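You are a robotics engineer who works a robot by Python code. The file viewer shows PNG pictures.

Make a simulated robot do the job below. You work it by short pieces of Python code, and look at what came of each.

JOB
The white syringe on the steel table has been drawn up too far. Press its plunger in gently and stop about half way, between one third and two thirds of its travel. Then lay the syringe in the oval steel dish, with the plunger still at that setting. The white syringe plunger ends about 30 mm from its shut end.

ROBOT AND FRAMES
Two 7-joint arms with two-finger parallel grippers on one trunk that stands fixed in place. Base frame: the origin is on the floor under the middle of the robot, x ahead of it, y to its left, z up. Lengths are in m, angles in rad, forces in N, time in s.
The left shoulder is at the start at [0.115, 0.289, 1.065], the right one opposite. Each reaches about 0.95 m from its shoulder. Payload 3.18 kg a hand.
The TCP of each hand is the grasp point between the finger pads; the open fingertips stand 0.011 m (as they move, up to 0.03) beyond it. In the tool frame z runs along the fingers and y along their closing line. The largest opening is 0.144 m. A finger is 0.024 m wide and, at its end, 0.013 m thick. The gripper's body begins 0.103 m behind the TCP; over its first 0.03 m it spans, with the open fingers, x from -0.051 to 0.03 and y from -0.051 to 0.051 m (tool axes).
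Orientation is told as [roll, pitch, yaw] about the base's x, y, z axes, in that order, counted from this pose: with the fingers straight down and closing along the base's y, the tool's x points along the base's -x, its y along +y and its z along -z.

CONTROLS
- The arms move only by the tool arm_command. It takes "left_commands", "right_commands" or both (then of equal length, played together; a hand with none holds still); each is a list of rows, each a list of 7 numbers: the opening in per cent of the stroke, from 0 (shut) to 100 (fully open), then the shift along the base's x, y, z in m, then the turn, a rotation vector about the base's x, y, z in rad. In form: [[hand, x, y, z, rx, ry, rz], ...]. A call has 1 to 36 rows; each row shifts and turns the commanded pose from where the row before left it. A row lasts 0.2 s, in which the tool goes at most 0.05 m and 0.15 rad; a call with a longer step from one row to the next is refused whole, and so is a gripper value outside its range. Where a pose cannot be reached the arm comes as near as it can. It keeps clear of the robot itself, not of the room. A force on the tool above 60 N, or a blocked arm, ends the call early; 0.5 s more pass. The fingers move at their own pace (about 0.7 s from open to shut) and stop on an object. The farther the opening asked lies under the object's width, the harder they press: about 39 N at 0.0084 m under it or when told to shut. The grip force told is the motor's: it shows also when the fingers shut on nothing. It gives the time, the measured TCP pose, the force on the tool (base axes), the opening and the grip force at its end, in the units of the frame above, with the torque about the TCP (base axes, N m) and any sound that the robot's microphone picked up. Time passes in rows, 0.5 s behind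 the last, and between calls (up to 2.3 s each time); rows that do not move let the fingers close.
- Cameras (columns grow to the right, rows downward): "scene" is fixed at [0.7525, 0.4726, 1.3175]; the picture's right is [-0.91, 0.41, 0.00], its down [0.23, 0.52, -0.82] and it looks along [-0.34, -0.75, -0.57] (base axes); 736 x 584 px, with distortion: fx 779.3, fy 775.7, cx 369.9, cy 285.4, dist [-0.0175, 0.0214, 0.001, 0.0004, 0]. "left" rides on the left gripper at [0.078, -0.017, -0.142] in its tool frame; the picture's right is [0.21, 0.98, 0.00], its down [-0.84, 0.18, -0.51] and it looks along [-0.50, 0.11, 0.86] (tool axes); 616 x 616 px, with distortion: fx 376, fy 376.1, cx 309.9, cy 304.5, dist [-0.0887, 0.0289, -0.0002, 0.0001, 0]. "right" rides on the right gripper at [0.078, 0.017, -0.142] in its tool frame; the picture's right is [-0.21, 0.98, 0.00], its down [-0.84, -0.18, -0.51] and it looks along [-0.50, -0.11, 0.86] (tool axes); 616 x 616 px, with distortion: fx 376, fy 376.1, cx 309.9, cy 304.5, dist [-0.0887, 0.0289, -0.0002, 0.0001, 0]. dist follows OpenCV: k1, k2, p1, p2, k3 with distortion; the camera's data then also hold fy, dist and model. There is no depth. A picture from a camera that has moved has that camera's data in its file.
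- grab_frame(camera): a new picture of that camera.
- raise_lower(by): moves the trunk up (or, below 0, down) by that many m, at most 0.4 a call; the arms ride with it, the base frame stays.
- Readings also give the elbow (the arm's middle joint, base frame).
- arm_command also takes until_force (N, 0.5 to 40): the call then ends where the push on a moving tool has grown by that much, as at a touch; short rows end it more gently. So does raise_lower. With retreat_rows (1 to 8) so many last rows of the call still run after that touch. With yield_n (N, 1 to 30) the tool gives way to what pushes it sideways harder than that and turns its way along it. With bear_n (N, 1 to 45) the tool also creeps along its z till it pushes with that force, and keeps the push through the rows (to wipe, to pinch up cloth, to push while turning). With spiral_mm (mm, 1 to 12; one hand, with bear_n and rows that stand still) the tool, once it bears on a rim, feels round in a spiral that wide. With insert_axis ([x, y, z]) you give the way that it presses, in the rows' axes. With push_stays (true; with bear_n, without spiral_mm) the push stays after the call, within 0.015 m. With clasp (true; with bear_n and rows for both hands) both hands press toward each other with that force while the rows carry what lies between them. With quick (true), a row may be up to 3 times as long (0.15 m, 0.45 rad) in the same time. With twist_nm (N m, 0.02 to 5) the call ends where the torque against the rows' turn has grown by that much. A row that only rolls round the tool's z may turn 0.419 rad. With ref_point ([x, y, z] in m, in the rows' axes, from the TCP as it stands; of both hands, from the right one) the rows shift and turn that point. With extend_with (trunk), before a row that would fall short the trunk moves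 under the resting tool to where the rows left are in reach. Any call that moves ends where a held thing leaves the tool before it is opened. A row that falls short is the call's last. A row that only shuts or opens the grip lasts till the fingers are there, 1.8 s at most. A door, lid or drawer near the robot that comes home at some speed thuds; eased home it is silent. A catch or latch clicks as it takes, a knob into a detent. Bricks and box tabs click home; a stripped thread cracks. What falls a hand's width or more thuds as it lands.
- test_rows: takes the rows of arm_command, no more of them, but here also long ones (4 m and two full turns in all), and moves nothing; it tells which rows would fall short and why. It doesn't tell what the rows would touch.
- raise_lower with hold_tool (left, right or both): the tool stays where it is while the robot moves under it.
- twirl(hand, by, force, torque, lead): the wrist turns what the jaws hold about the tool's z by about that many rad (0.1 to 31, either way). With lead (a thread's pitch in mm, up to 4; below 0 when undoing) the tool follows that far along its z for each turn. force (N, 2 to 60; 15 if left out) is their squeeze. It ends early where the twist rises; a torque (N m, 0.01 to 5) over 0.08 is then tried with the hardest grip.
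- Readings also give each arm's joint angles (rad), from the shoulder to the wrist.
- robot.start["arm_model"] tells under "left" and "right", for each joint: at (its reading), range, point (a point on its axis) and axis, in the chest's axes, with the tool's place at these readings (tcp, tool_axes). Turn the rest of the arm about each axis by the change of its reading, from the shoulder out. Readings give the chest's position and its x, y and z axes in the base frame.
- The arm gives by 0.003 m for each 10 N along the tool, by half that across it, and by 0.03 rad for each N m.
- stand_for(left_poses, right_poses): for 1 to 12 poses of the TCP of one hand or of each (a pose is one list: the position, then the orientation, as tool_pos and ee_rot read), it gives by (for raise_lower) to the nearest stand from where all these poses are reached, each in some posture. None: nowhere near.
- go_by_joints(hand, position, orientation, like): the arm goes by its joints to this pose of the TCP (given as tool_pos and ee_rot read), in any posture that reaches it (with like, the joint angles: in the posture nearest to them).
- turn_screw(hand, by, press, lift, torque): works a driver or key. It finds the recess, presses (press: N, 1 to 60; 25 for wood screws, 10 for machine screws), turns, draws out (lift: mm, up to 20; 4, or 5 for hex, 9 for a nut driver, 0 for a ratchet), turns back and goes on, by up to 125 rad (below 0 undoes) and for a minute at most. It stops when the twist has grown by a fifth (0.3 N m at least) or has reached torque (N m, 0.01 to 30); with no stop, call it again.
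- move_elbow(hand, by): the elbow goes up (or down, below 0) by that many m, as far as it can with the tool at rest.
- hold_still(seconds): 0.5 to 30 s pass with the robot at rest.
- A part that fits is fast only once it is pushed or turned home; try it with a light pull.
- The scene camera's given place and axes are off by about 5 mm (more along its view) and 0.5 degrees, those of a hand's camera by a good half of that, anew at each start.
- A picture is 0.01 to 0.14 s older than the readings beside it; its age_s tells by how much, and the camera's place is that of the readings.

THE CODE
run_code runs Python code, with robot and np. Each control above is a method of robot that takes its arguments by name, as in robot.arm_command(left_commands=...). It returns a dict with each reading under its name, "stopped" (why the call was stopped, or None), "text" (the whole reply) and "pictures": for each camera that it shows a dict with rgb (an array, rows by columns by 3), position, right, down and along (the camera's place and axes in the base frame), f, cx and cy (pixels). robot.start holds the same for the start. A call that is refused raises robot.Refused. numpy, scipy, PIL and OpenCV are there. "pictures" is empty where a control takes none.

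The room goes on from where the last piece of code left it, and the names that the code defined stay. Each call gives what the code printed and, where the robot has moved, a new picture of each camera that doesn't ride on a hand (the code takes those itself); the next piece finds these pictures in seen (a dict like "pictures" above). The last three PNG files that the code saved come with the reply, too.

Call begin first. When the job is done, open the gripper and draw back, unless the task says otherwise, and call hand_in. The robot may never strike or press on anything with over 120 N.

Request:
begin()

```text
The code runs in /workdir/runs/start0.
clock: 0.0
left_tool_pos: [0.4068, 0.0988, 1.0512]
left_ee_rot: [0.0, -0.001, 0.002]
left_force: [-0.7, 1.0, -0.3]
left_moment: [0.0, 0.02, -0.01]
left_finger_gap: 0.1441
left_finger_force: 0.0
left_joint angles: [2.347, 0.471, -1.325, 2.039, -1.768, 2.197, -2.238]
left_elbow: [0.4167, 0.4249, 1.2178]
right_tool_pos: [0.4108, -0.2756, 1.0134]
right_ee_rot: [0.001, 0.0, 0.0]
right_force: [0.4, 0.1, -0.3]
right_moment: [0.01, -0.01, -0.01]
right_finger_gap: 0.1437
right_finger_force: 0.1
right_joint angles: [2.416, 1.018, -1.492, 2.255, -1.817, 2.241, -2.632]
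right_elbow: [0.301, -0.5793, 1.1777]
trunk travel left (down, up): [-0.15, 0.219]
chest position: [0.0952, 0.0005, 1.0709]
chest axes: [[0.949, 0.0, -0.3154], [0.0, 1.0, 0.0], [0.3154, 0.0, 0.949]]
at 0 s; pictures: scene
```

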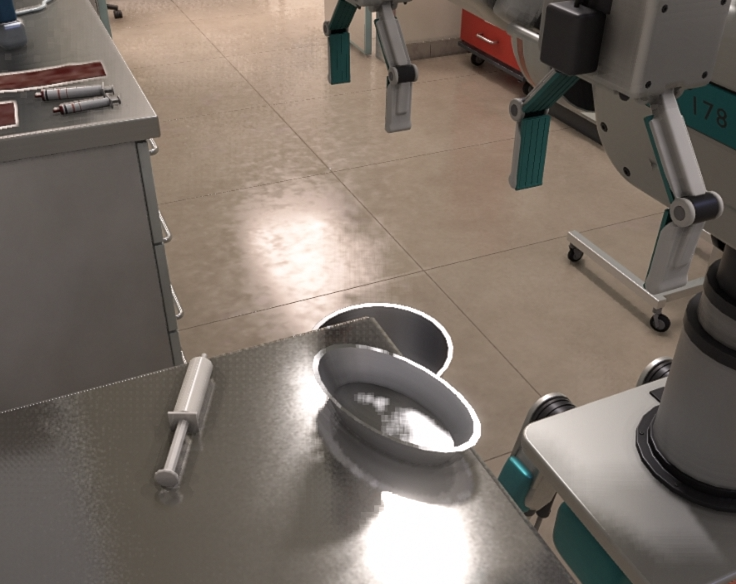

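```python
from PIL import Image
import cv2
print({k:(v if k not in('pictures','text') else None) for k,v in robot.start.items()})
def save(p,name,scale=1,crop=None):
    im=Image.fromarray(np.asarray(p['rgb']).astype(np.uint8))
    if crop: im=im.crop(crop)
    if scale!=1: im=im.resize((int(im.width*scale),int(im.height*scale)),Image.LANCZOS)
    im.save(name)
L=robot.grab_frame(camera='left'); R=robot.grab_frame(camera='right')
print(L['text'])
print({k:v for k,v in L['pictures']['left'].items() if k!='rgb'})
save(L['pictures']['left'],'l.png'); save(R['pictures']['right'],'r.png')
S0=robot.start['pictures']['scene']
print({k:v for k,v in S0.items() if k!='rgb'})
save(S0,'s.png',3,(120,290,500,530))
```

```text
{'stopped': None, 'text': None, 'clock': 0.0, 'left_tool_pos': [0.4068, 0.0988, 1.0512], 'left_ee_rot': [0.0, -0.001, 0.002], 'left_force': [-0.7, 1.0, -0.3], 'left_moment': [0.0, 0.02, -0.01], 'left_finger_gap': 0.1441, 'left_finger_force': 0.0, 'left_joint angles': [2.347, 0.471, -1.325, 2.039, -1.768, 2.197, -2.238], 'left_elbow': [0.4167, 0.4249, 1.2178], 'right_tool_pos': [0.4108, -0.2756, 1.0134], 'right_ee_rot': [0.001, 0.0, 0.0], 'right_force': [0.4, 0.1, -0.3], 'right_moment': [0.01, -0.01, -0.01], 'right_finger_gap': 0.1437, 'right_finger_force': 0.1, 'right_joint angles': [2.416, 1.018, -1.492, 2.255, -1.817, 2.241, -2.632], 'right_elbow': [0.301, -0.5793, 1.1777], 'trunk travel left (down, up)': [-0.15, 0.219], 'chest position': [0.0952, 0.0005, 1.0709], 'chest axes': [[0.949, 0.0, -0.3154], [0.0, 1.0, 0.0], [0.3154, 0.0, 0.949]], 'pictures': None, 'arm_model': {'left': {'at': [2.3466, 0.47159, -1.32436, 2.03837, -1.76854, 2.19807, -2.23838], 'range': [[-1.15192, 2.96706], [-0.40143, 2.56563], [-2.56563, 2.56563], [0.03491, 2.51327], [-2.86234, 2.86234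], [-2.86234, 2.86234], [-3.00197, 3.00197]], 'point': [[0.02, 0.2156, 0.0], [0.02, 0.2886, 0.0], [0.0895, 0.3382, 0.0681], [0.256, 0.4269, 0.2422], [0.2587, 0.3225, 0.2825], [0.2226, 0.0995, 0.3167], [0.2399, 0.0994, 0.2645]], 'axis': [[0.0, -1.0, 0.0], [-0.7003, 0.0, 0.7139], [-0.636, -0.4542, -0.6239], [0.7582, -0.2173, -0.6147], [0.1584, 0.976, -0.1497], [0.4872, 0.5388, 0.6872], [-0.3145, 0.002, 0.9492]], 'slides': [False, False, False, False, False, False, False], 'tcp': [0.3015, 0.099, 0.0784], 'tool_axes': [[-0.9492, -0.0025, -0.3145], [-0.0018, 1.0, -0.0027], [0.3145, -0.002, -0.9492]]}, 'right': {'at': [2.41588, 1.01805, -1.49261, 2.25584, -1.81724, 2.2403, -2.63265], 'range': [[-1.15192, 2.96706], [-0.40143, 2.56563], [-2.56563, 2.56563], [0.03491, 2.51327], [-2.86234, 2.86234], [-2.86234, 2.86234], [-3.00197, 3.00197]], 'point': [[0.02, -0.2156, 0.0], [0.02, -0.2886, 0.0], [0.0581, -0.3815, 0.0429], [0.1626, -0.582, 0.1644], [0.1994, -0.4908, 0.218], [0.2383, -0.2752, 0.2827], [0.2556, -0.2752, 0.2305]], 'axis': [[0.0, -1.0, 0.0], [0.7481, 0.0, -0.6636], [0.3484, -0.8511, 0.3927], [-0.7899, -0.041, 0.6118], [0.1704, 0.9438, 0.2833], [-0.2426, 0.7562, -0.6077], [0.3153, -0.0001, -0.949]], 'slides': [False, False, False, False, False, False, False], 'tcp': [0.3174, -0.2752, 0.0445], 'tool_axes': [[-0.949, 0.0, -0.3153], [0.0, 1.0, -0.0001], [0.3153, -0.0001, -0.949]]}}}
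taken
{'position': array([0.33  , 0.0828, 1.1925]), 'right': array([-0.2119,  0.9773, -0.0029]), 'down': array([0.8429, 0.1842, 0.5056]), 'along': array([ 0.4947,  0.1047, -0.8627]), 'f': 376.0, 'cx': 309.9, 'cy': 304.5, 'fy': 376.1, 'dist': array([-0.0887,  0.0289, -0.0002,  0.0001,  0.    ]), 'model': 'radial', 'age_s': 0.101}
{'position': array([0.7525, 0.4726, 1.3175]), 'right': array([-0.9138,  0.4062,  0.    ]), 'down': array([ 0.2297,  0.5168, -0.8247]), 'along': array([-0.335 , -0.7536, -0.5655]), 'f': 779.3, 'cx': 369.9, 'cy': 285.4, 'fy': 775.7, 'dist': array([-0.0175,  0.0214,  0.001 ,  0.0004,  0.    ]), 'model': 'radial', 'age_s': 0.104}
at 0 s; pictures: l.png, r.png, s.png
```

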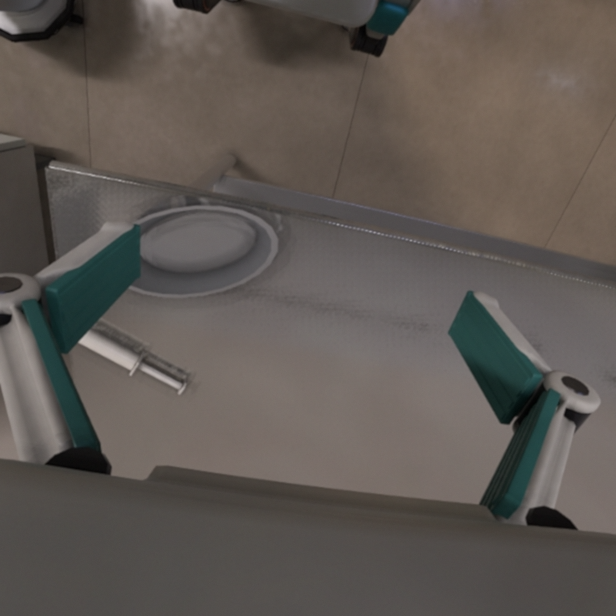

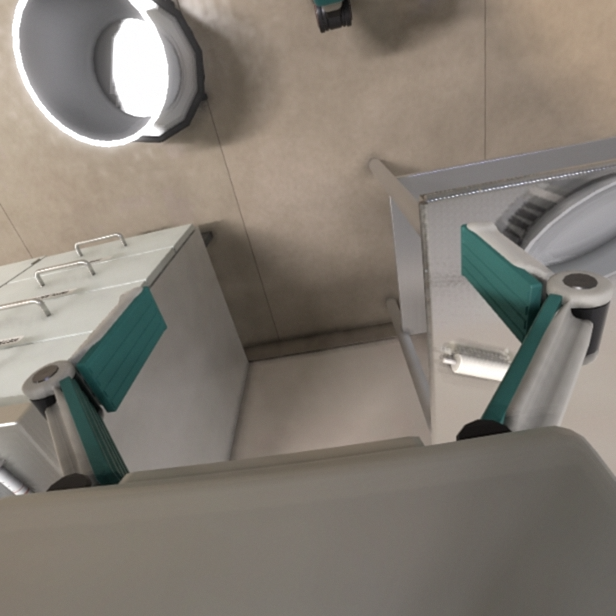

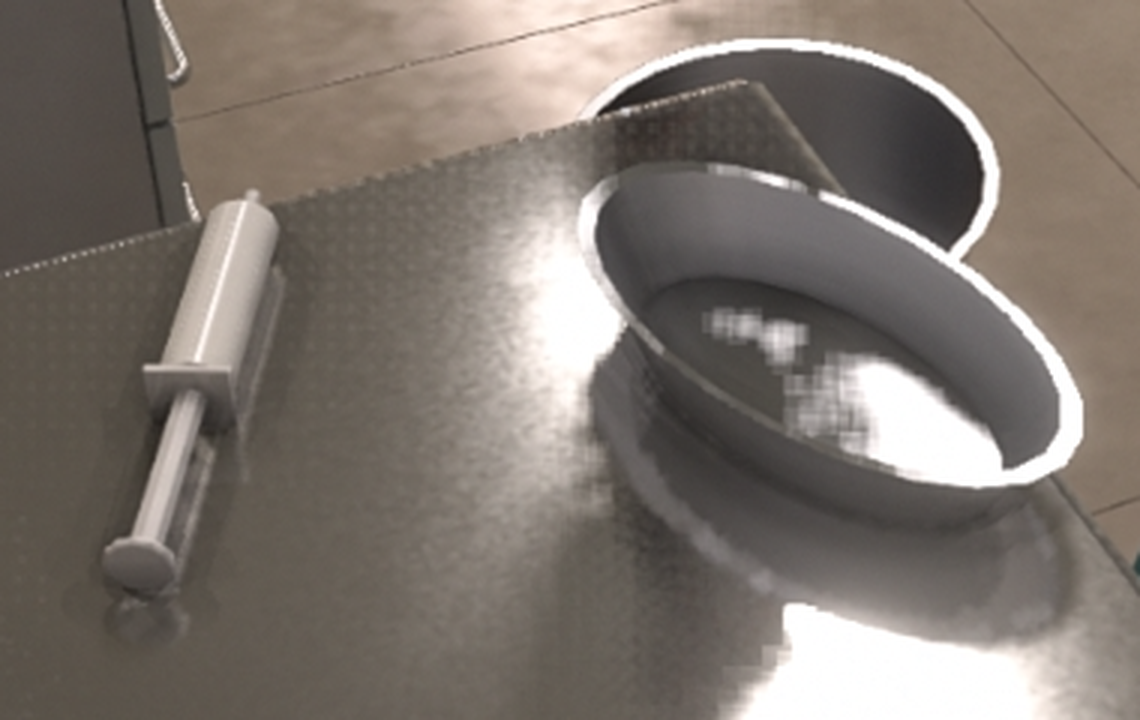

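```python
from scipy.spatial.transform import Rotation as Rot
def Kof(p): return np.array([[p['f'],0,p['cx']],[0,p['fy'],p['cy']],[0,0,1.]])
def Rof(p): return np.array([p['right'],p['down'],p['along']]).T
def ray(p,uv):
    n=cv2.undistortPoints(np.array([[uv]],float),Kof(p),np.array(p['dist'],float))[0,0]
    d=Rof(p)@np.array([n[0],n[1],1]); return np.array(p['position'],float),d/np.linalg.norm(d)
def proj(p,X):
    X=np.atleast_2d(np.array(X,float)); c=(X-np.array(p['position']))@Rof(p)
    uv,_=cv2.projectPoints(c,np.zeros(3),np.zeros(3),Kof(p),np.array(p['dist'],float)); return uv[:,0]
def tri(*obs):
    A=np.zeros((3,3));b=np.zeros(3)
    for p,uv in obs:
        o,d=ray(p,uv);M=np.eye(3)-np.outer(d,d);A+=M;b+=M@o
    X=np.linalg.solve(A,b)
    return X,[np.round(proj(p,X)[0]-np.array(uv),1) for p,uv in obs]
def onz(p,uv,z):
    o,d=ray(p,uv); return o+d*(z-o[2])/d[2]
np.set_printoptions(precision=4,suppress=True)
L0=L['pictures']['left'];R0=R['pictures']['right']
print('thumb',tri((S0,(166.5,479)),(L0,(184,383))))
print('tip',tri((S0,(204.5,354)),(R0,(443,361))))
print('corner',tri((S0,(371,317)),(R0,(422,198)),(L0,(50,164))))
save(L0,'l.png',4,(50,180,300,420)); save(R0,'r.png',4,(400,160,616,420))
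```

```text
thumb (array([ 0.7251, -0.0185,  0.7952]), [array([2.2, 2.4]), array([-1.7,  1.3])])
tip (array([ 0.653 , -0.1618,  0.8038]), [array([3.5, 1.9]), array([-1.1,  3.2])])
corner (array([ 0.4551, -0.1741,  0.7863]), [array([ 6.9, -0.5]), array([-4.8,  5.1]), array([2.7, 3.3])])
at 0 s; pictures: l.png, r.png
```

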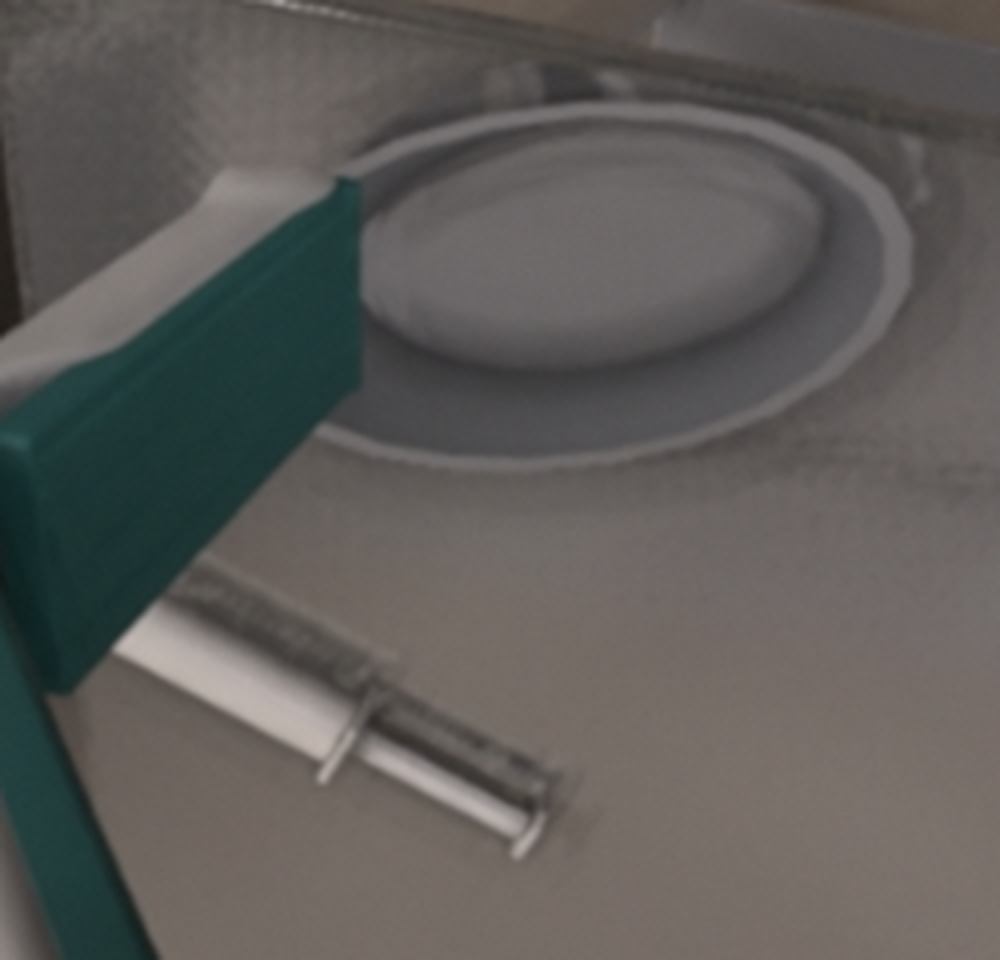

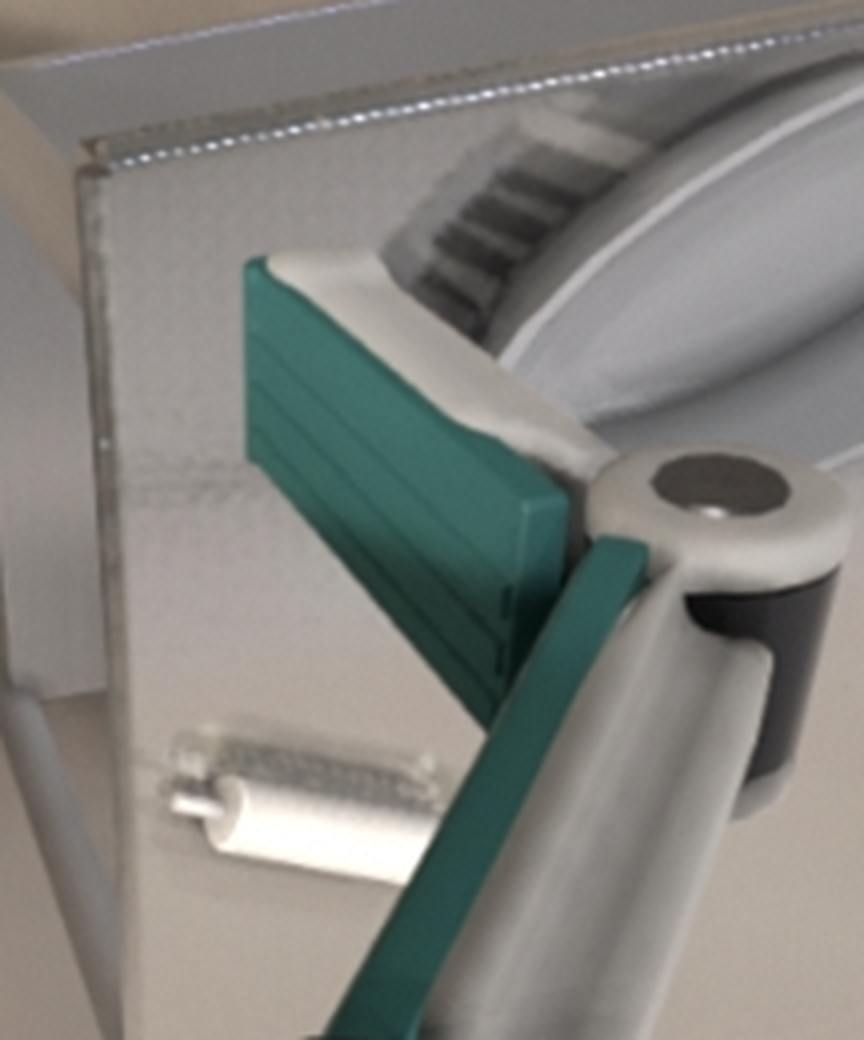

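```python
RB=np.diag([-1.,1,-1])
def Rtool(rpy): return Rot.from_euler('xyz',rpy).as_matrix()@RB
def rpy_of(R): return Rot.from_matrix(R@RB).as_euler('xyz')
state=dict(robot.start); grip={'left':100,'right':100}
def upd(r):
    for k,v in r.items():
        if k not in('pictures','text'): state[k]=v
    return r
def pose(h): return np.array(state[h+'_tool_pos']),Rtool(state[h+'_ee_rot'])
def rows_to(h,pos=None,R=None,g=None,step=0.03,astep=0.1,n=None,frm=None):
    p0,R0_=frm if frm is not None else pose(h)
    d=np.zeros(3) if pos is None else np.array(pos)-p0
    w=np.zeros(3) if R is None else Rot.from_matrix(R@R0_.T).as_rotvec()
    if n is None: n=int(max(1,np.ceil(np.linalg.norm(d)/step),np.ceil(np.linalg.norm(w)/astep)))
    g=grip[h] if g is None else g
    return [[float(g)]+list(map(float,d/n))+list(map(float,w/n)) for _ in range(n)]
def show(r,hs=('left','right')):
    print('t',r.get('clock'),'stopped',r['stopped'])
    for h in hs:
        print(h,r[h+'_tool_pos'],r[h+'_ee_rot'],'F',r[h+'_force'],'M',r[h+'_moment'],'gap',r[h+'_finger_gap'],r[h+'_finger_force'],'q',r[h+'_joint angles'],'el',r[h+'_elbow'])
    for l in r['text'].split('\n'):
        if not l.startswith(('left_','right_','clock','chest','trunk travel')): print('  >',l)
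def move(h,pos=None,R=None,g=None,step=0.03,astep=0.1,n=None,quiet=False,**kw):
    rows=rows_to(h,pos,R,g,step,astep,n)
    if g is not None: grip[h]=g
    r=upd(robot.arm_command(**{h+'_commands':rows},**kw))
    if not quiet: show(r,(h,))
    return r
def yaw(d): return Rtool([0,0,np.radians(d)])
def grab(c): return upd(robot.grab_frame(camera=c))['pictures'][c]
for z in (0.81,0.82,0.83):
    print(z,[onz(S0,uv,z) for uv in [(318,357),(478,437)]], onz(L0,(277,247),z))
rows=rows_to('right',[0.675,-0.118,0.95],yaw(63),n=1)+[[100,0,0,-0.15,0,0,0]]
print(robot.test_rows(right_commands=rows)['text'])
rows+= [[100,0,0,0.13,0,0,0],[100,-0.15,0.05,0,0,0,np.radians(27)],[100,0,0,0,0,0,np.radians(20)],[100,0,0,-0.12,0,0,0]]
print(robot.test_rows(right_commands=rows)['text'])
```

```text
0.81 [array([ 0.5524, -0.1071,  0.81  ]), array([0.4614, 0.0562, 0.81  ])] [0.4863 0.079  0.81  ]
0.82 [array([ 0.5564, -0.0957,  0.82  ]), array([0.4671, 0.0644, 0.82  ])] [0.4822 0.0791 0.82  ]
0.83 [array([ 0.5603, -0.0843,  0.83  ]), array([0.4728, 0.0726, 0.83  ])] [0.4781 0.0792 0.83  ]
right hand would fall short: row 1, 2 (row 1: joint 7 at its end (1 is at the shoulder); short by 0.19 m and 0.681 rad; another posture of the arm reaches the last pose; with extend_with the robot looks for a place from which the rows are in reach)
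right hand would fall short: row 1, 2, 3, 4, 5, 6 (row 1: joint 7 at its end (1 is at the shoulder); short by 0.19 m and 0.681 rad; another posture of the arm reaches the last pose; with extend_with the robot looks for a place from which the rows are in reach)
at 0 s; pictures: scene
```

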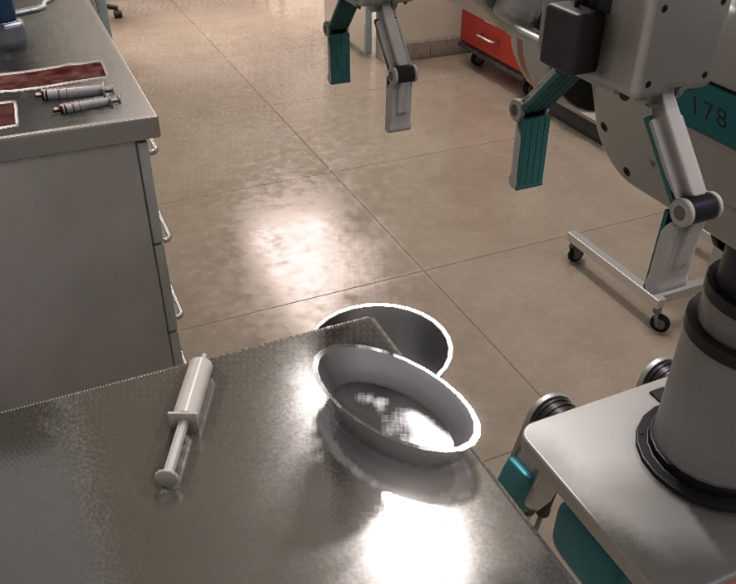

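```python
rows=rows_to('right',[0.68,-0.105,0.97],yaw(-117),n=1)+[[100,0,0,-0.17,0,0,0]]
print(robot.test_rows(right_commands=rows)['text'])
rows+= [[100,0,0,0.17,0,0,0],[100,-0.10,0.0,0,0,0,np.radians(27)],[100,-0.065,0.1,0,0,0,np.radians(29)],[100,0,0,-0.17,0,0,0]]
print(robot.test_rows(right_commands=rows)['text'])
for tilt in (90,70,60):
  for yw in (0,90,180):
    Rl=Rot.from_euler('x',-np.radians(tilt)).as_matrix()@yaw(yw)
    rows=rows_to('left',[0.58,0.06,0.97],Rl,n=1)+[[100,0,-0.07,0,0,0,0]]
    print(tilt,yw,Rl[:,2],Rl[:,0],robot.test_rows(left_commands=rows)['text'])
```

```text
every row is in reach
every row is in reach
90 0 [ 0. -1. -0.] [-1.  0.  0.] every row is in reach
90 90 [ 0. -1. -0.] [-0. -0.  1.] every row is in reach
90 180 [ 0. -1. -0.] [ 1. -0.  0.] every row is in reach
70 0 [ 0.     -0.9397 -0.342 ] [-1.  0.  0.] every row is in reach
70 90 [ 0.     -0.9397 -0.342 ] [-0.     -0.342   0.9397] every row is in reach
70 180 [ 0.     -0.9397 -0.342 ] [ 1. -0.  0.] every row is in reach
60 0 [ 0.    -0.866 -0.5  ] [-1.  0.  0.] every row is in reach
60 90 [ 0.    -0.866 -0.5  ] [-0.    -0.5    0.866] every row is in reach
60 180 [ 0.    -0.866 -0.5  ] [ 1. -0.  0.] every row is in reach
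at 0 s; pictures: scene
```

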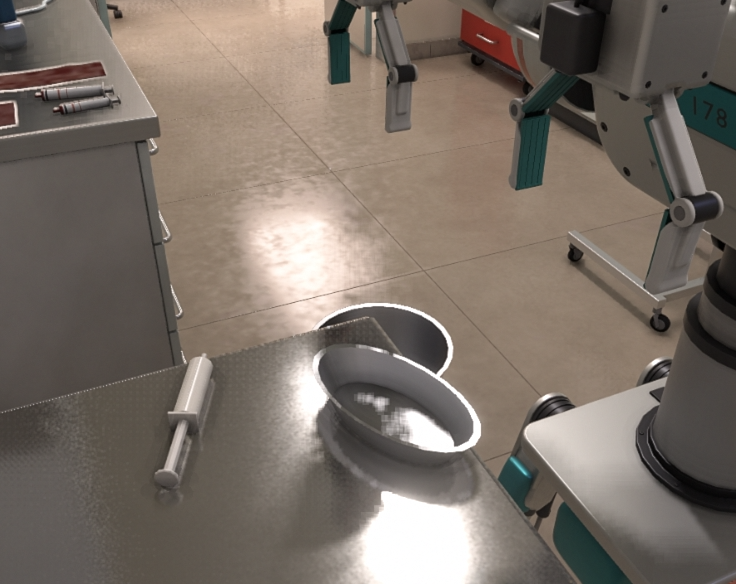

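```python
move('left',[0.47,0.0,0.97],yaw(0))
L1=grab('left'); save(L1,'l1.png',1.5)
move('left',[0.66,-0.04,0.96],yaw(0))
L2=grab('left'); save(L2,'l2.png',1.5)
```

```text
t 1.6 stopped None
left [0.4701, 0.0001, 0.9695] [0.002, 0.001, 0.004] F [-0.4, -0.1, -0.2] M [-0.04, -0.02, 0.0] gap 0.1441 0.1 q [2.215, 0.211, -1.475, 1.803, -1.901, 2.03, -2.194] el [0.4601, 0.3333, 1.1805]
  > left joints allow a turn about the tool's z of: [0.698, -5.585]
t 3.6 stopped None
left [0.6582, -0.0407, 0.9601] [-0.002, 0.003, 0.003] F [-1.0, -0.1, -0.3] M [-0.01, -0.03, -0.01] gap 0.1441 0.2 q [2.213, -0.082, -1.689, 0.941, -1.895, 2.019, -2.796] el [0.4569, 0.2274, 1.1756]
  > left joints allow a turn about the tool's z of: [0.175, -6.109]
at 4 s; pictures: scene, l1.png, l2.png
```

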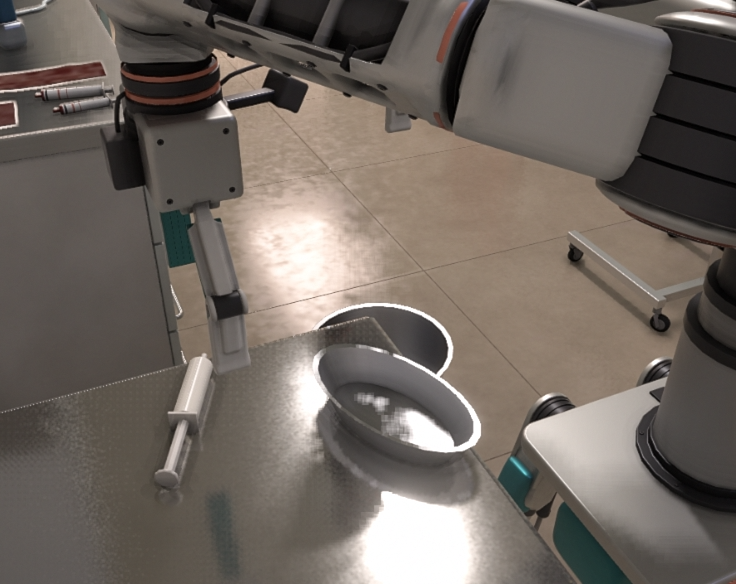

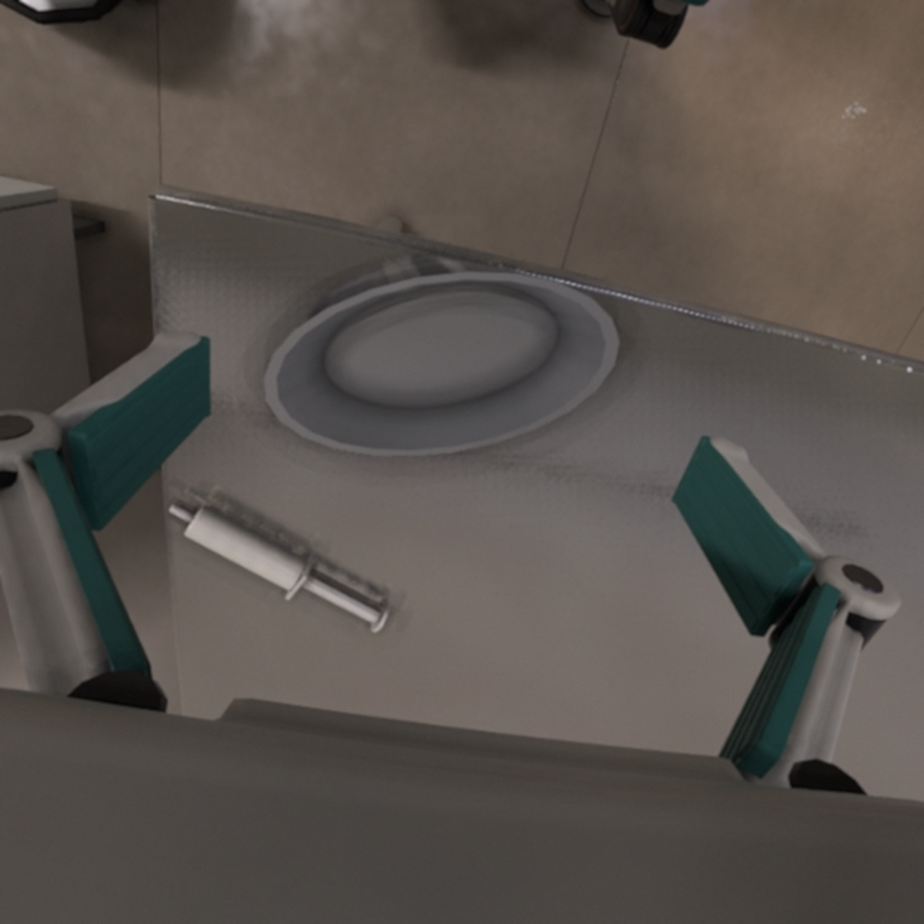

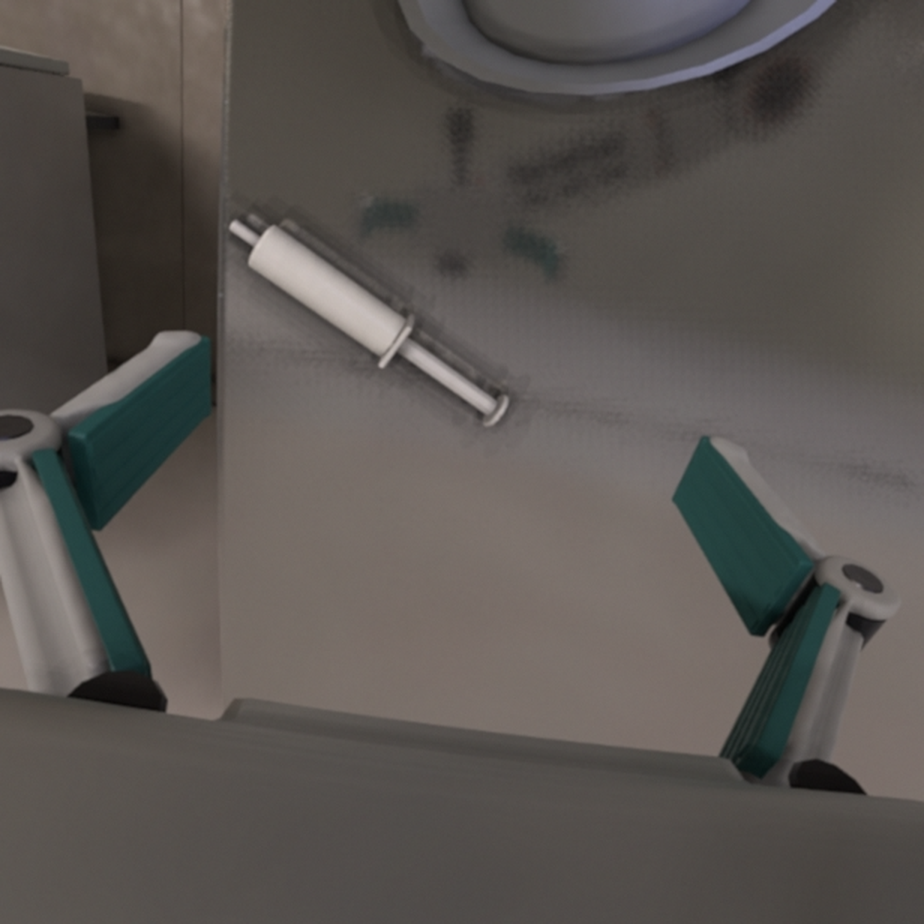

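```python
f=lambda x,y:((x+.5)/1.5-.5,(y+.5)/1.5-.5)
print('tip',tri((L1,f(171,510)),(L2,f(232,225))))
print('thumb',tri((L1,f(380,619)),(L2,f(497,410))))
print('flange',tri((L1,f(301,577)),(L2,f(396,342))))
print('flange corner',tri((L1,f(288,598)),(L2,f(381,366))))
print('corner',tri((L1,f(153,195)),(L0,(49.5,165))))
move('left',[0.52,0.28,1.04],yaw(20))
move('right',[0.68,-0.105,0.97],yaw(-117),astep=0.12)
R1=grab('right'); save(R1,'r1.png',1.5)
```

```text
tip (array([ 0.6403, -0.1597,  0.8171]), [array([0., 0.]), array([-0.1, -0.1])])
thumb (array([ 0.71  , -0.0116,  0.8162]), [array([0.2, 0.1]), array([-0.3, -0.1])])
flange (array([ 0.6841, -0.0726,  0.8126]), [array([-0.2, -0.1]), array([0.3, 0.1])])
flange corner (array([ 0.6942, -0.0779,  0.8249]), [array([0.1, 0. ]), array([-0.1, -0. ])])
corner (array([ 0.4513, -0.1724,  0.7936]), [array([-0.3, -0.4]), array([0.2, 0.3])])
t 6.7 stopped None
left [0.5204, 0.282, 1.0399] [-0.003, -0.002, 0.343] F [0.3, 0.7, 0.2] M [-0.02, -0.02, -0.03] gap 0.1441 0.2 q [2.452, 0.876, -1.649, 1.881, -1.918, 2.248, -2.564] el [0.3327, 0.5481, 1.2052]
  > left joints allow a turn about the tool's z of: [0.349, -5.934]
t 10.9 stopped None
right [0.682, -0.1049, 0.9696] [-0.001, 0.002, -2.041] F [-1.2, -0.6, 0.6] M [0.0, -0.01, -0.03] gap 0.1438 0.1 q [2.135, 0.265, -1.518, 1.185, -2.169, 2.199, -0.93] el [0.4623, -0.3521, 1.1523]
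  > right joints allow a turn about the tool's z of: [4.189, -2.094]
at 11 s; pictures: scene, r1.png
```

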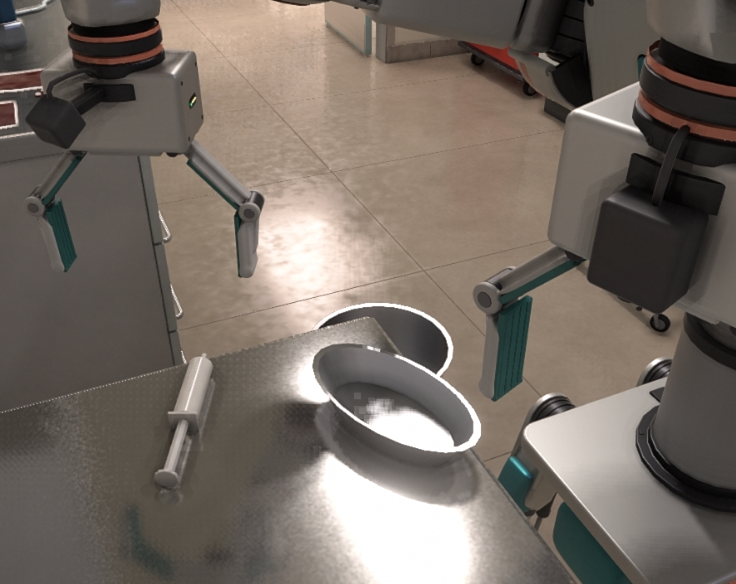

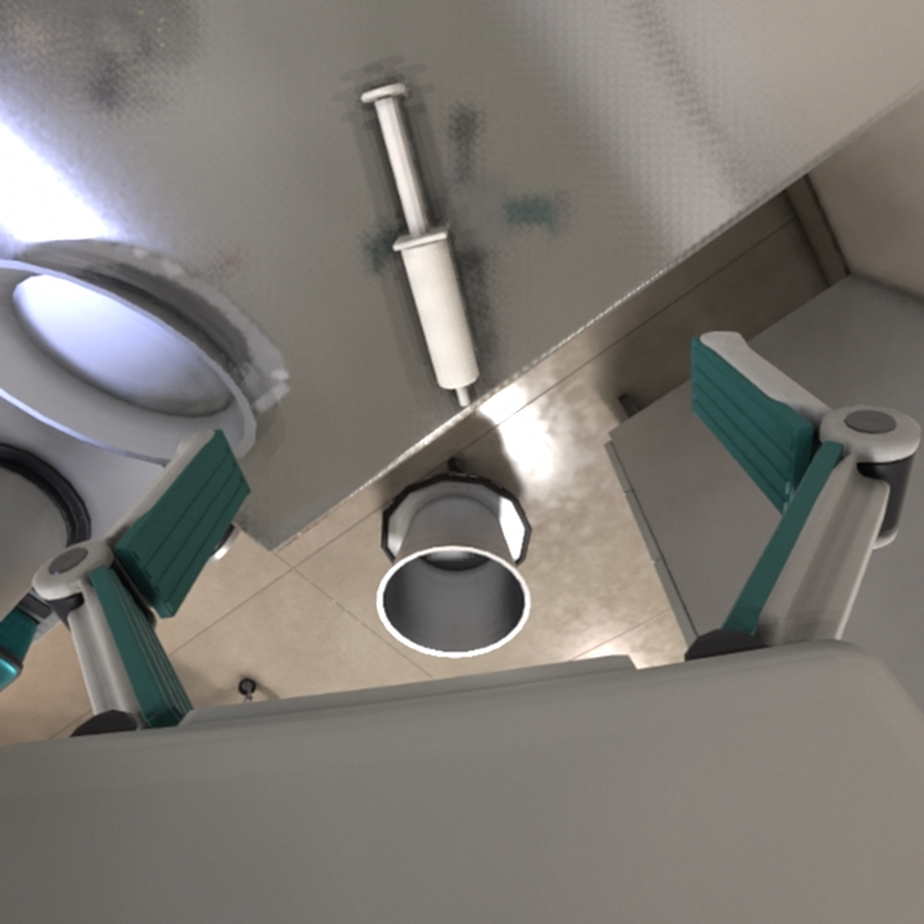

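```python
print('tip',tri((L1,f(171,510)),(L2,f(232,225)),(R1,f(465,403))))
print('thumb',tri((L1,f(380,619)),(L2,f(497,410)),(R1,f(384,93))))
move('right',[0.715,-0.112,0.89],yaw(-115),g=60)
R2=grab('right'); save(R2,'r2.png',1.5)
move('right',[0.635,-0.075,0.89],yaw(-115))
R3=grab('right'); save(R3,'r3.png',1.5)
move('right',[0.676,-0.092,0.89],yaw(-115))
R4=grab('right'); save(R4,'r4.png',1.5)
```

```text
tip (array([ 0.6421, -0.1578,  0.8131]), [array([ 3.8, -0.6]), array([4.3, 2.2]), array([3.5, 6.7])])
thumb (array([ 0.7133, -0.0094,  0.8123]), [array([ 2.1, -0.1]), array([1. , 1.8]), array([2.6, 5.2])])
t 12.4 stopped None
right [0.7139, -0.1111, 0.8887] [0.003, -0.002, -2.009] F [0.3, 0.5, -0.2] M [0.0, 0.01, -0.02] gap 0.0865 0.1 q [1.983, 0.243, -1.513, 1.107, -2.231, 2.075, -0.967] el [0.4769, -0.3465, 1.1022]
  > right joints allow a turn about the tool's z of: [4.189, -2.094]
t 13.4 stopped None
right [0.6337, -0.0747, 0.8934] [0.003, 0.0, -2.009] F [0.3, 0.1, 0.1] M [0.0, -0.02, 0.0] gap 0.0867 0.1 q [1.967, 0.3, -1.47, 1.445, -2.234, 2.103, -0.7] el [0.4692, -0.3678, 1.0986]
  > right joints allow a turn about the tool's z of: [4.014, -2.443]
t 14.3 stopped None
right [0.6761, -0.0908, 0.8894] [-0.007, -0.001, -2.0] F [0.3, 0.0, -0.1] M [-0.02, 0.01, 0.01] gap 0.0867 0.0 q [1.981, 0.272, -1.506, 1.267, -2.21, 2.077, -0.843] el [0.4717, -0.3539, 1.0993]
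  > right joints allow a turn about the tool's z of: [4.189, -2.269]
at 14 s; pictures: scene, r2.png, r3.png, r4.png
```

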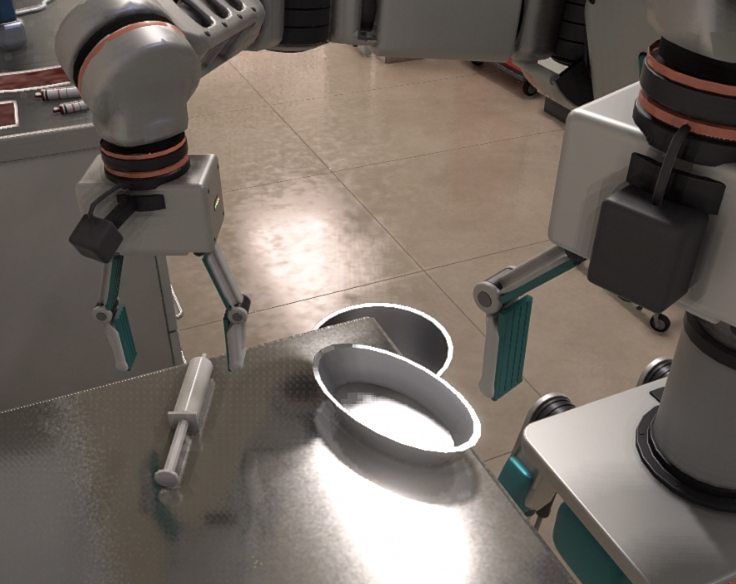

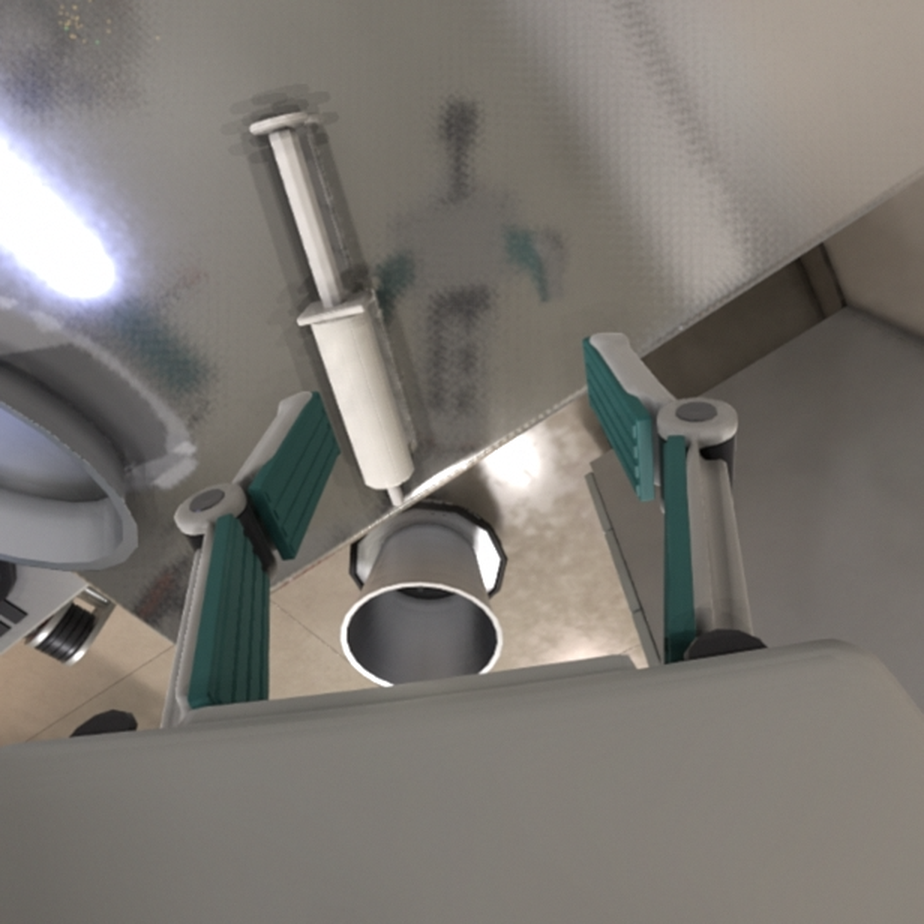

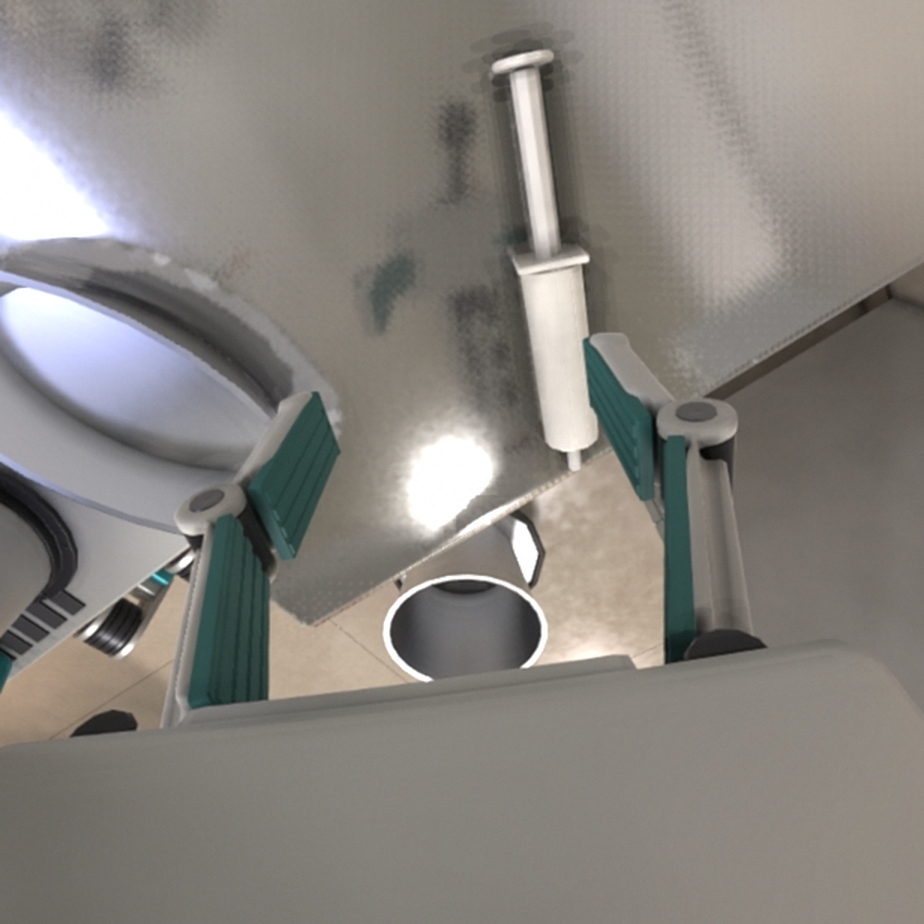

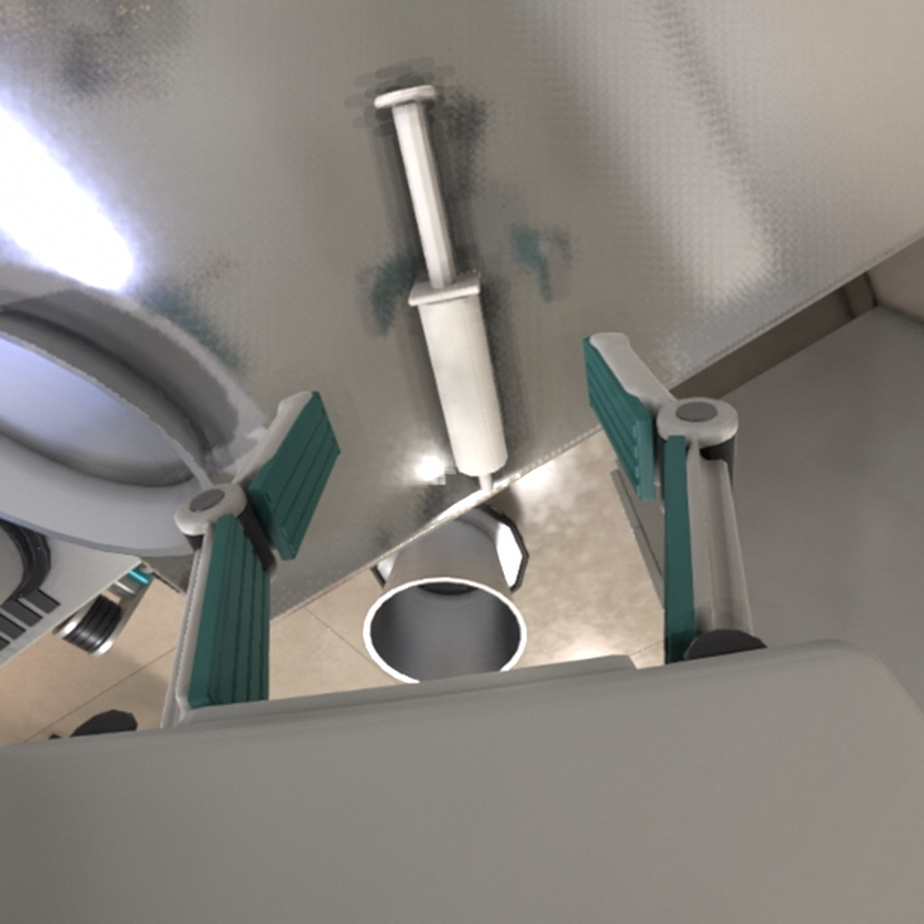

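```python
obs={'tip':[(R1,f(465,403)),(R2,f(399,503)),(R3,f(574.5,468)),(R4,f(487,489))],
'thumb':[(R1,f(384,93)),(R2,f(279,123)),(R3,f(522,62)),(R4,f(405,96))],
'flA':[(R1,f(394,246)),(R2,f(299,320)),(R3,f(519,272)),(R4,f(410,302))],
'flB':[(R1,f(446,235)),(R2,f(365,307)),(R3,f(589,259)),(R4,f(479,289))]}
P={}
for k,v in obs.items():
    X,e=tri(*v);P[k]=X;print(k,X,e)
print(np.linalg.norm(P['flA']-P['flB']),np.linalg.norm(P['tip']-P['thumb']))
save(R4,'a.png',4,(220,30,380,350)); save(L2,'b.png',5,(140,130,360,300))
```

```text
tip [ 0.6406 -0.1546  0.804 ] [array([-0.2,  0.8]), array([-0.4, -1. ]), array([ 0.3, -0.8]), array([0.4, 0.9])]
thumb [ 0.7133 -0.0039  0.804 ] [array([-1.2, -0.9]), array([ 0.4, -0.1]), array([ 0.1, -0.4]), array([1. , 1.8])]
flA [ 0.6717 -0.0596  0.8154] [array([-0.2,  0.3]), array([-0.2,  0.5]), array([-0.4, -1.2]), array([0.9, 0.2])]
flB [ 0.6957 -0.0719  0.8142] [array([-0.2, -0.4]), array([0. , 0.3]), array([-0.5, -0.8]), array([0.9, 0.9])]
0.02695051160680737 0.16728485745393
at 14 s; pictures: a.png, b.png
```

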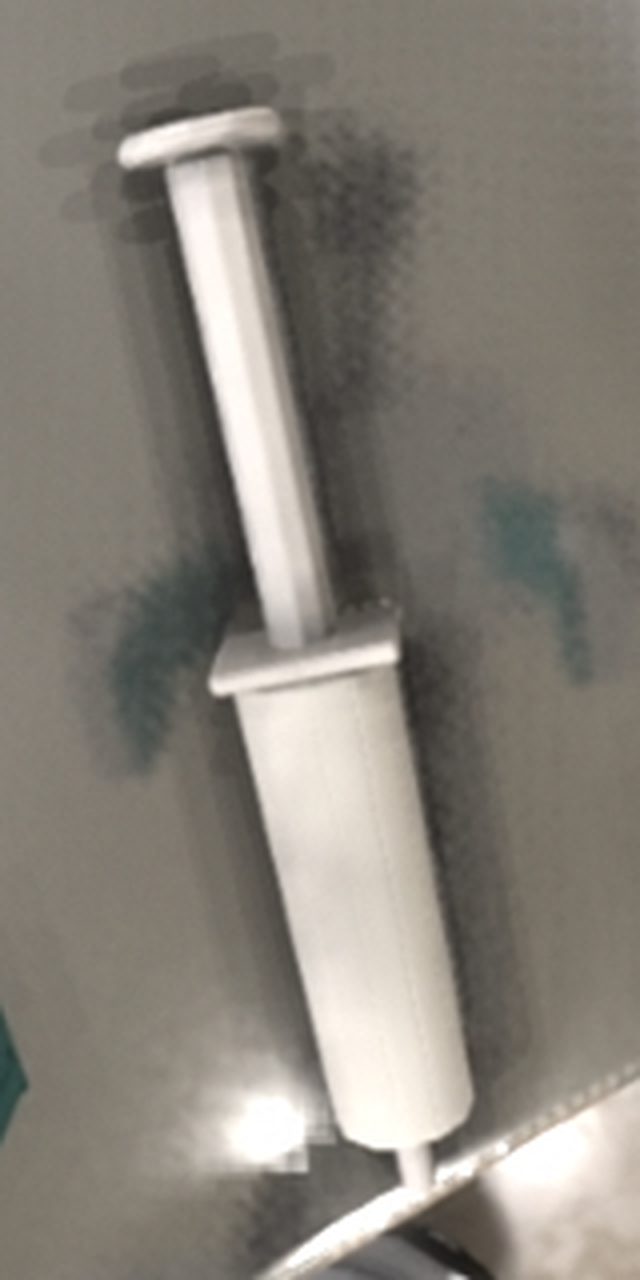

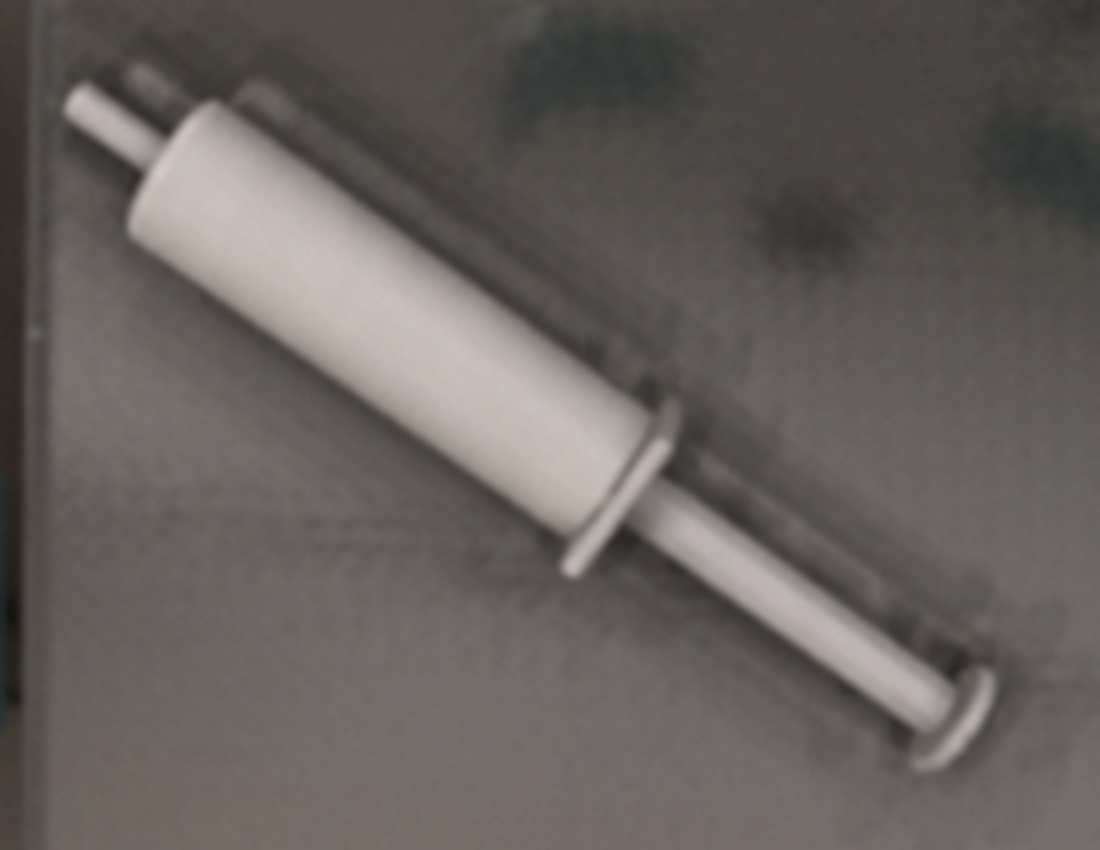

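```python
from scipy.optimize import least_squares
def corr(p,e):
    q=dict(p);Rc=Rof(p);q['position']=np.array(p['position'])+Rc@e[:3]
    Rn=Rc@Rot.from_rotvec(e[3:]).as_matrix();q['right'],q['down'],q['along']=Rn.T;return q
OB={'tip':[('r',)+o for o in obs['tip']]+[('l',L1,f(171,510)),('l',L2,(140+76/5-.5,130+102/5-.5)),('s',S0,(120+253/3-.5,290+193/3-.5))],
'thumb':[('r',)+o for o in obs['thumb']]+[('l',L1,f(380,619)),('l',L2,(140+955/5-.5,130+719/5-.5)),('l',L0,(50+530/4-.5,180+836/4-.5)),('s',S0,(120+139/3-.5,290+564/3-.5))],
'flA':[('r',)+o for o in obs['flA']]+[('l',L2,(140+664/5-.5,130+442/5-.5)),('s',S0,(120+231/3-.5,290+369/3-.5))],
'flB':[('r',)+o for o in obs['flB']]+[('l',L1,f(288,598)),('l',L2,(140+569/5-.5,130+572/5-.5)),('l',L0,(50+322/4-.5,180+779/4-.5)),('s',S0,(120+145/3-.5,290+368/3-.5))],
'corner':[('l',L1,f(153,195)),('l',L0,(49.5,165)),('r',R1,f(273,551)),('r',R3,f(311,626)),('r',R0,(400+85/4,160+168/4)),('s',S0,(120+757/3-.5,290+80/3-.5))]}
names=list(OB)
def res(x):
    E={'l':x[:6],'r':x[6:12],'s':x[12:18]};out=[]
    for i,k in enumerate(names):
        X=x[18+3*i:21+3*i]
        for c,p,uv in OB[k]: out+=list((proj(corr(p,E[c]),X)[0]-np.array(uv))/(2.0 if k=='corner' else 1.0))
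    for c,s in(('l',.6),('r',.6),('s',1)): out+=list(E[c][:3]/(0.004*s))+list(E[c][3:]/(0.007*s))
    return np.array(out)
x0=np.r_[np.zeros(18),np.concatenate([tri(*[(p,uv) for c,p,uv in OB[k]])[0] for k in names])]
sol=least_squares(res,x0,x_scale=0.003);x=sol.x
E={'l':x[:6],'r':x[6:12],'s':x[12:18]};print(E);PB={k:x[18+3*i:21+3*i] for i,k in enumerate(names)};print(PB);print(np.round(sol.fun,1))
cov=np.linalg.inv(sol.jac.T@sol.jac);print(np.sqrt(np.diag(cov))[18:])
print(np.linalg.norm(PB['flA']-PB['flB']),np.linalg.norm(PB['tip']-PB['thumb']))
```

```text
{'l': array([0.0013, 0.0018, 0.0047, 0.0019, 0.006 , 0.0014]), 'r': array([ 0.0038,  0.0034, -0.0021,  0.0025,  0.0015, -0.0036]), 's': array([ 0.0048,  0.0005,  0.0008,  0.0024,  0.0095, -0.0034])}
{'tip': array([ 0.6442, -0.1569,  0.8096]), 'thumb': array([ 0.7154, -0.0073,  0.809 ]), 'flA': array([ 0.6741, -0.0631,  0.8193]), 'flB': array([ 0.6981, -0.075 ,  0.8188]), 'corner': array([ 0.4531, -0.1661,  0.7942])}
[-0.2  0.3 -1.  -1.   1.1 -0.7  0.4  1.1 -0.  -1.1  0.1  0.4  0.4 -0.7
 -1.2 -0.9 -0.3 -0.4  0.6 -0.3  0.8  1.9  0.2 -0.2 -0.2  0.9  1.4 -0.6
  0.3 -0.  -0.   0.4 -0.4  0.4 -0.2 -0.7  0.8  0.6  0.4  0.3  0.1  0.5
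 -0.3 -0.6 -0.6  0.  -0.3 -0.7  0.6  0.9 -0.8 -0.5 -0.5  0.1  0.5  0.3
 -0.3  0.3 -0.1 -0.2 -0.6  0.4 -0.1  0.2  0.2 -0.6  0.5 -0.8 -0.5 -0.2
  0.6  0.7  2.   0.5  1.4  0.3  1.6  1.4 -0.9  0.6  0.3 -0.9  1.2  0.1
  0.2  0.3  1.4 -0.5]
[0.0011 0.0013 0.0021 0.0011 0.0013 0.002  0.0011 0.0012 0.0021 0.0011
 0.0012 0.002  0.0012 0.0012 0.0026]
0.02681691270944783 0.16569676086928106
at 14 s; pictures: none, as the robot has not moved
```

```python
cL=lambda p:corr(p,E['l']);cR=lambda p:corr(p,E['r']);cS=lambda p:corr(p,E['s'])
save(L1,'a.png',4,(160,160,430,320)); save(seen['scene'],'b.png',5,(300,330,500,480))
```

```text
at 14 s; pictures: a.png, b.png
```

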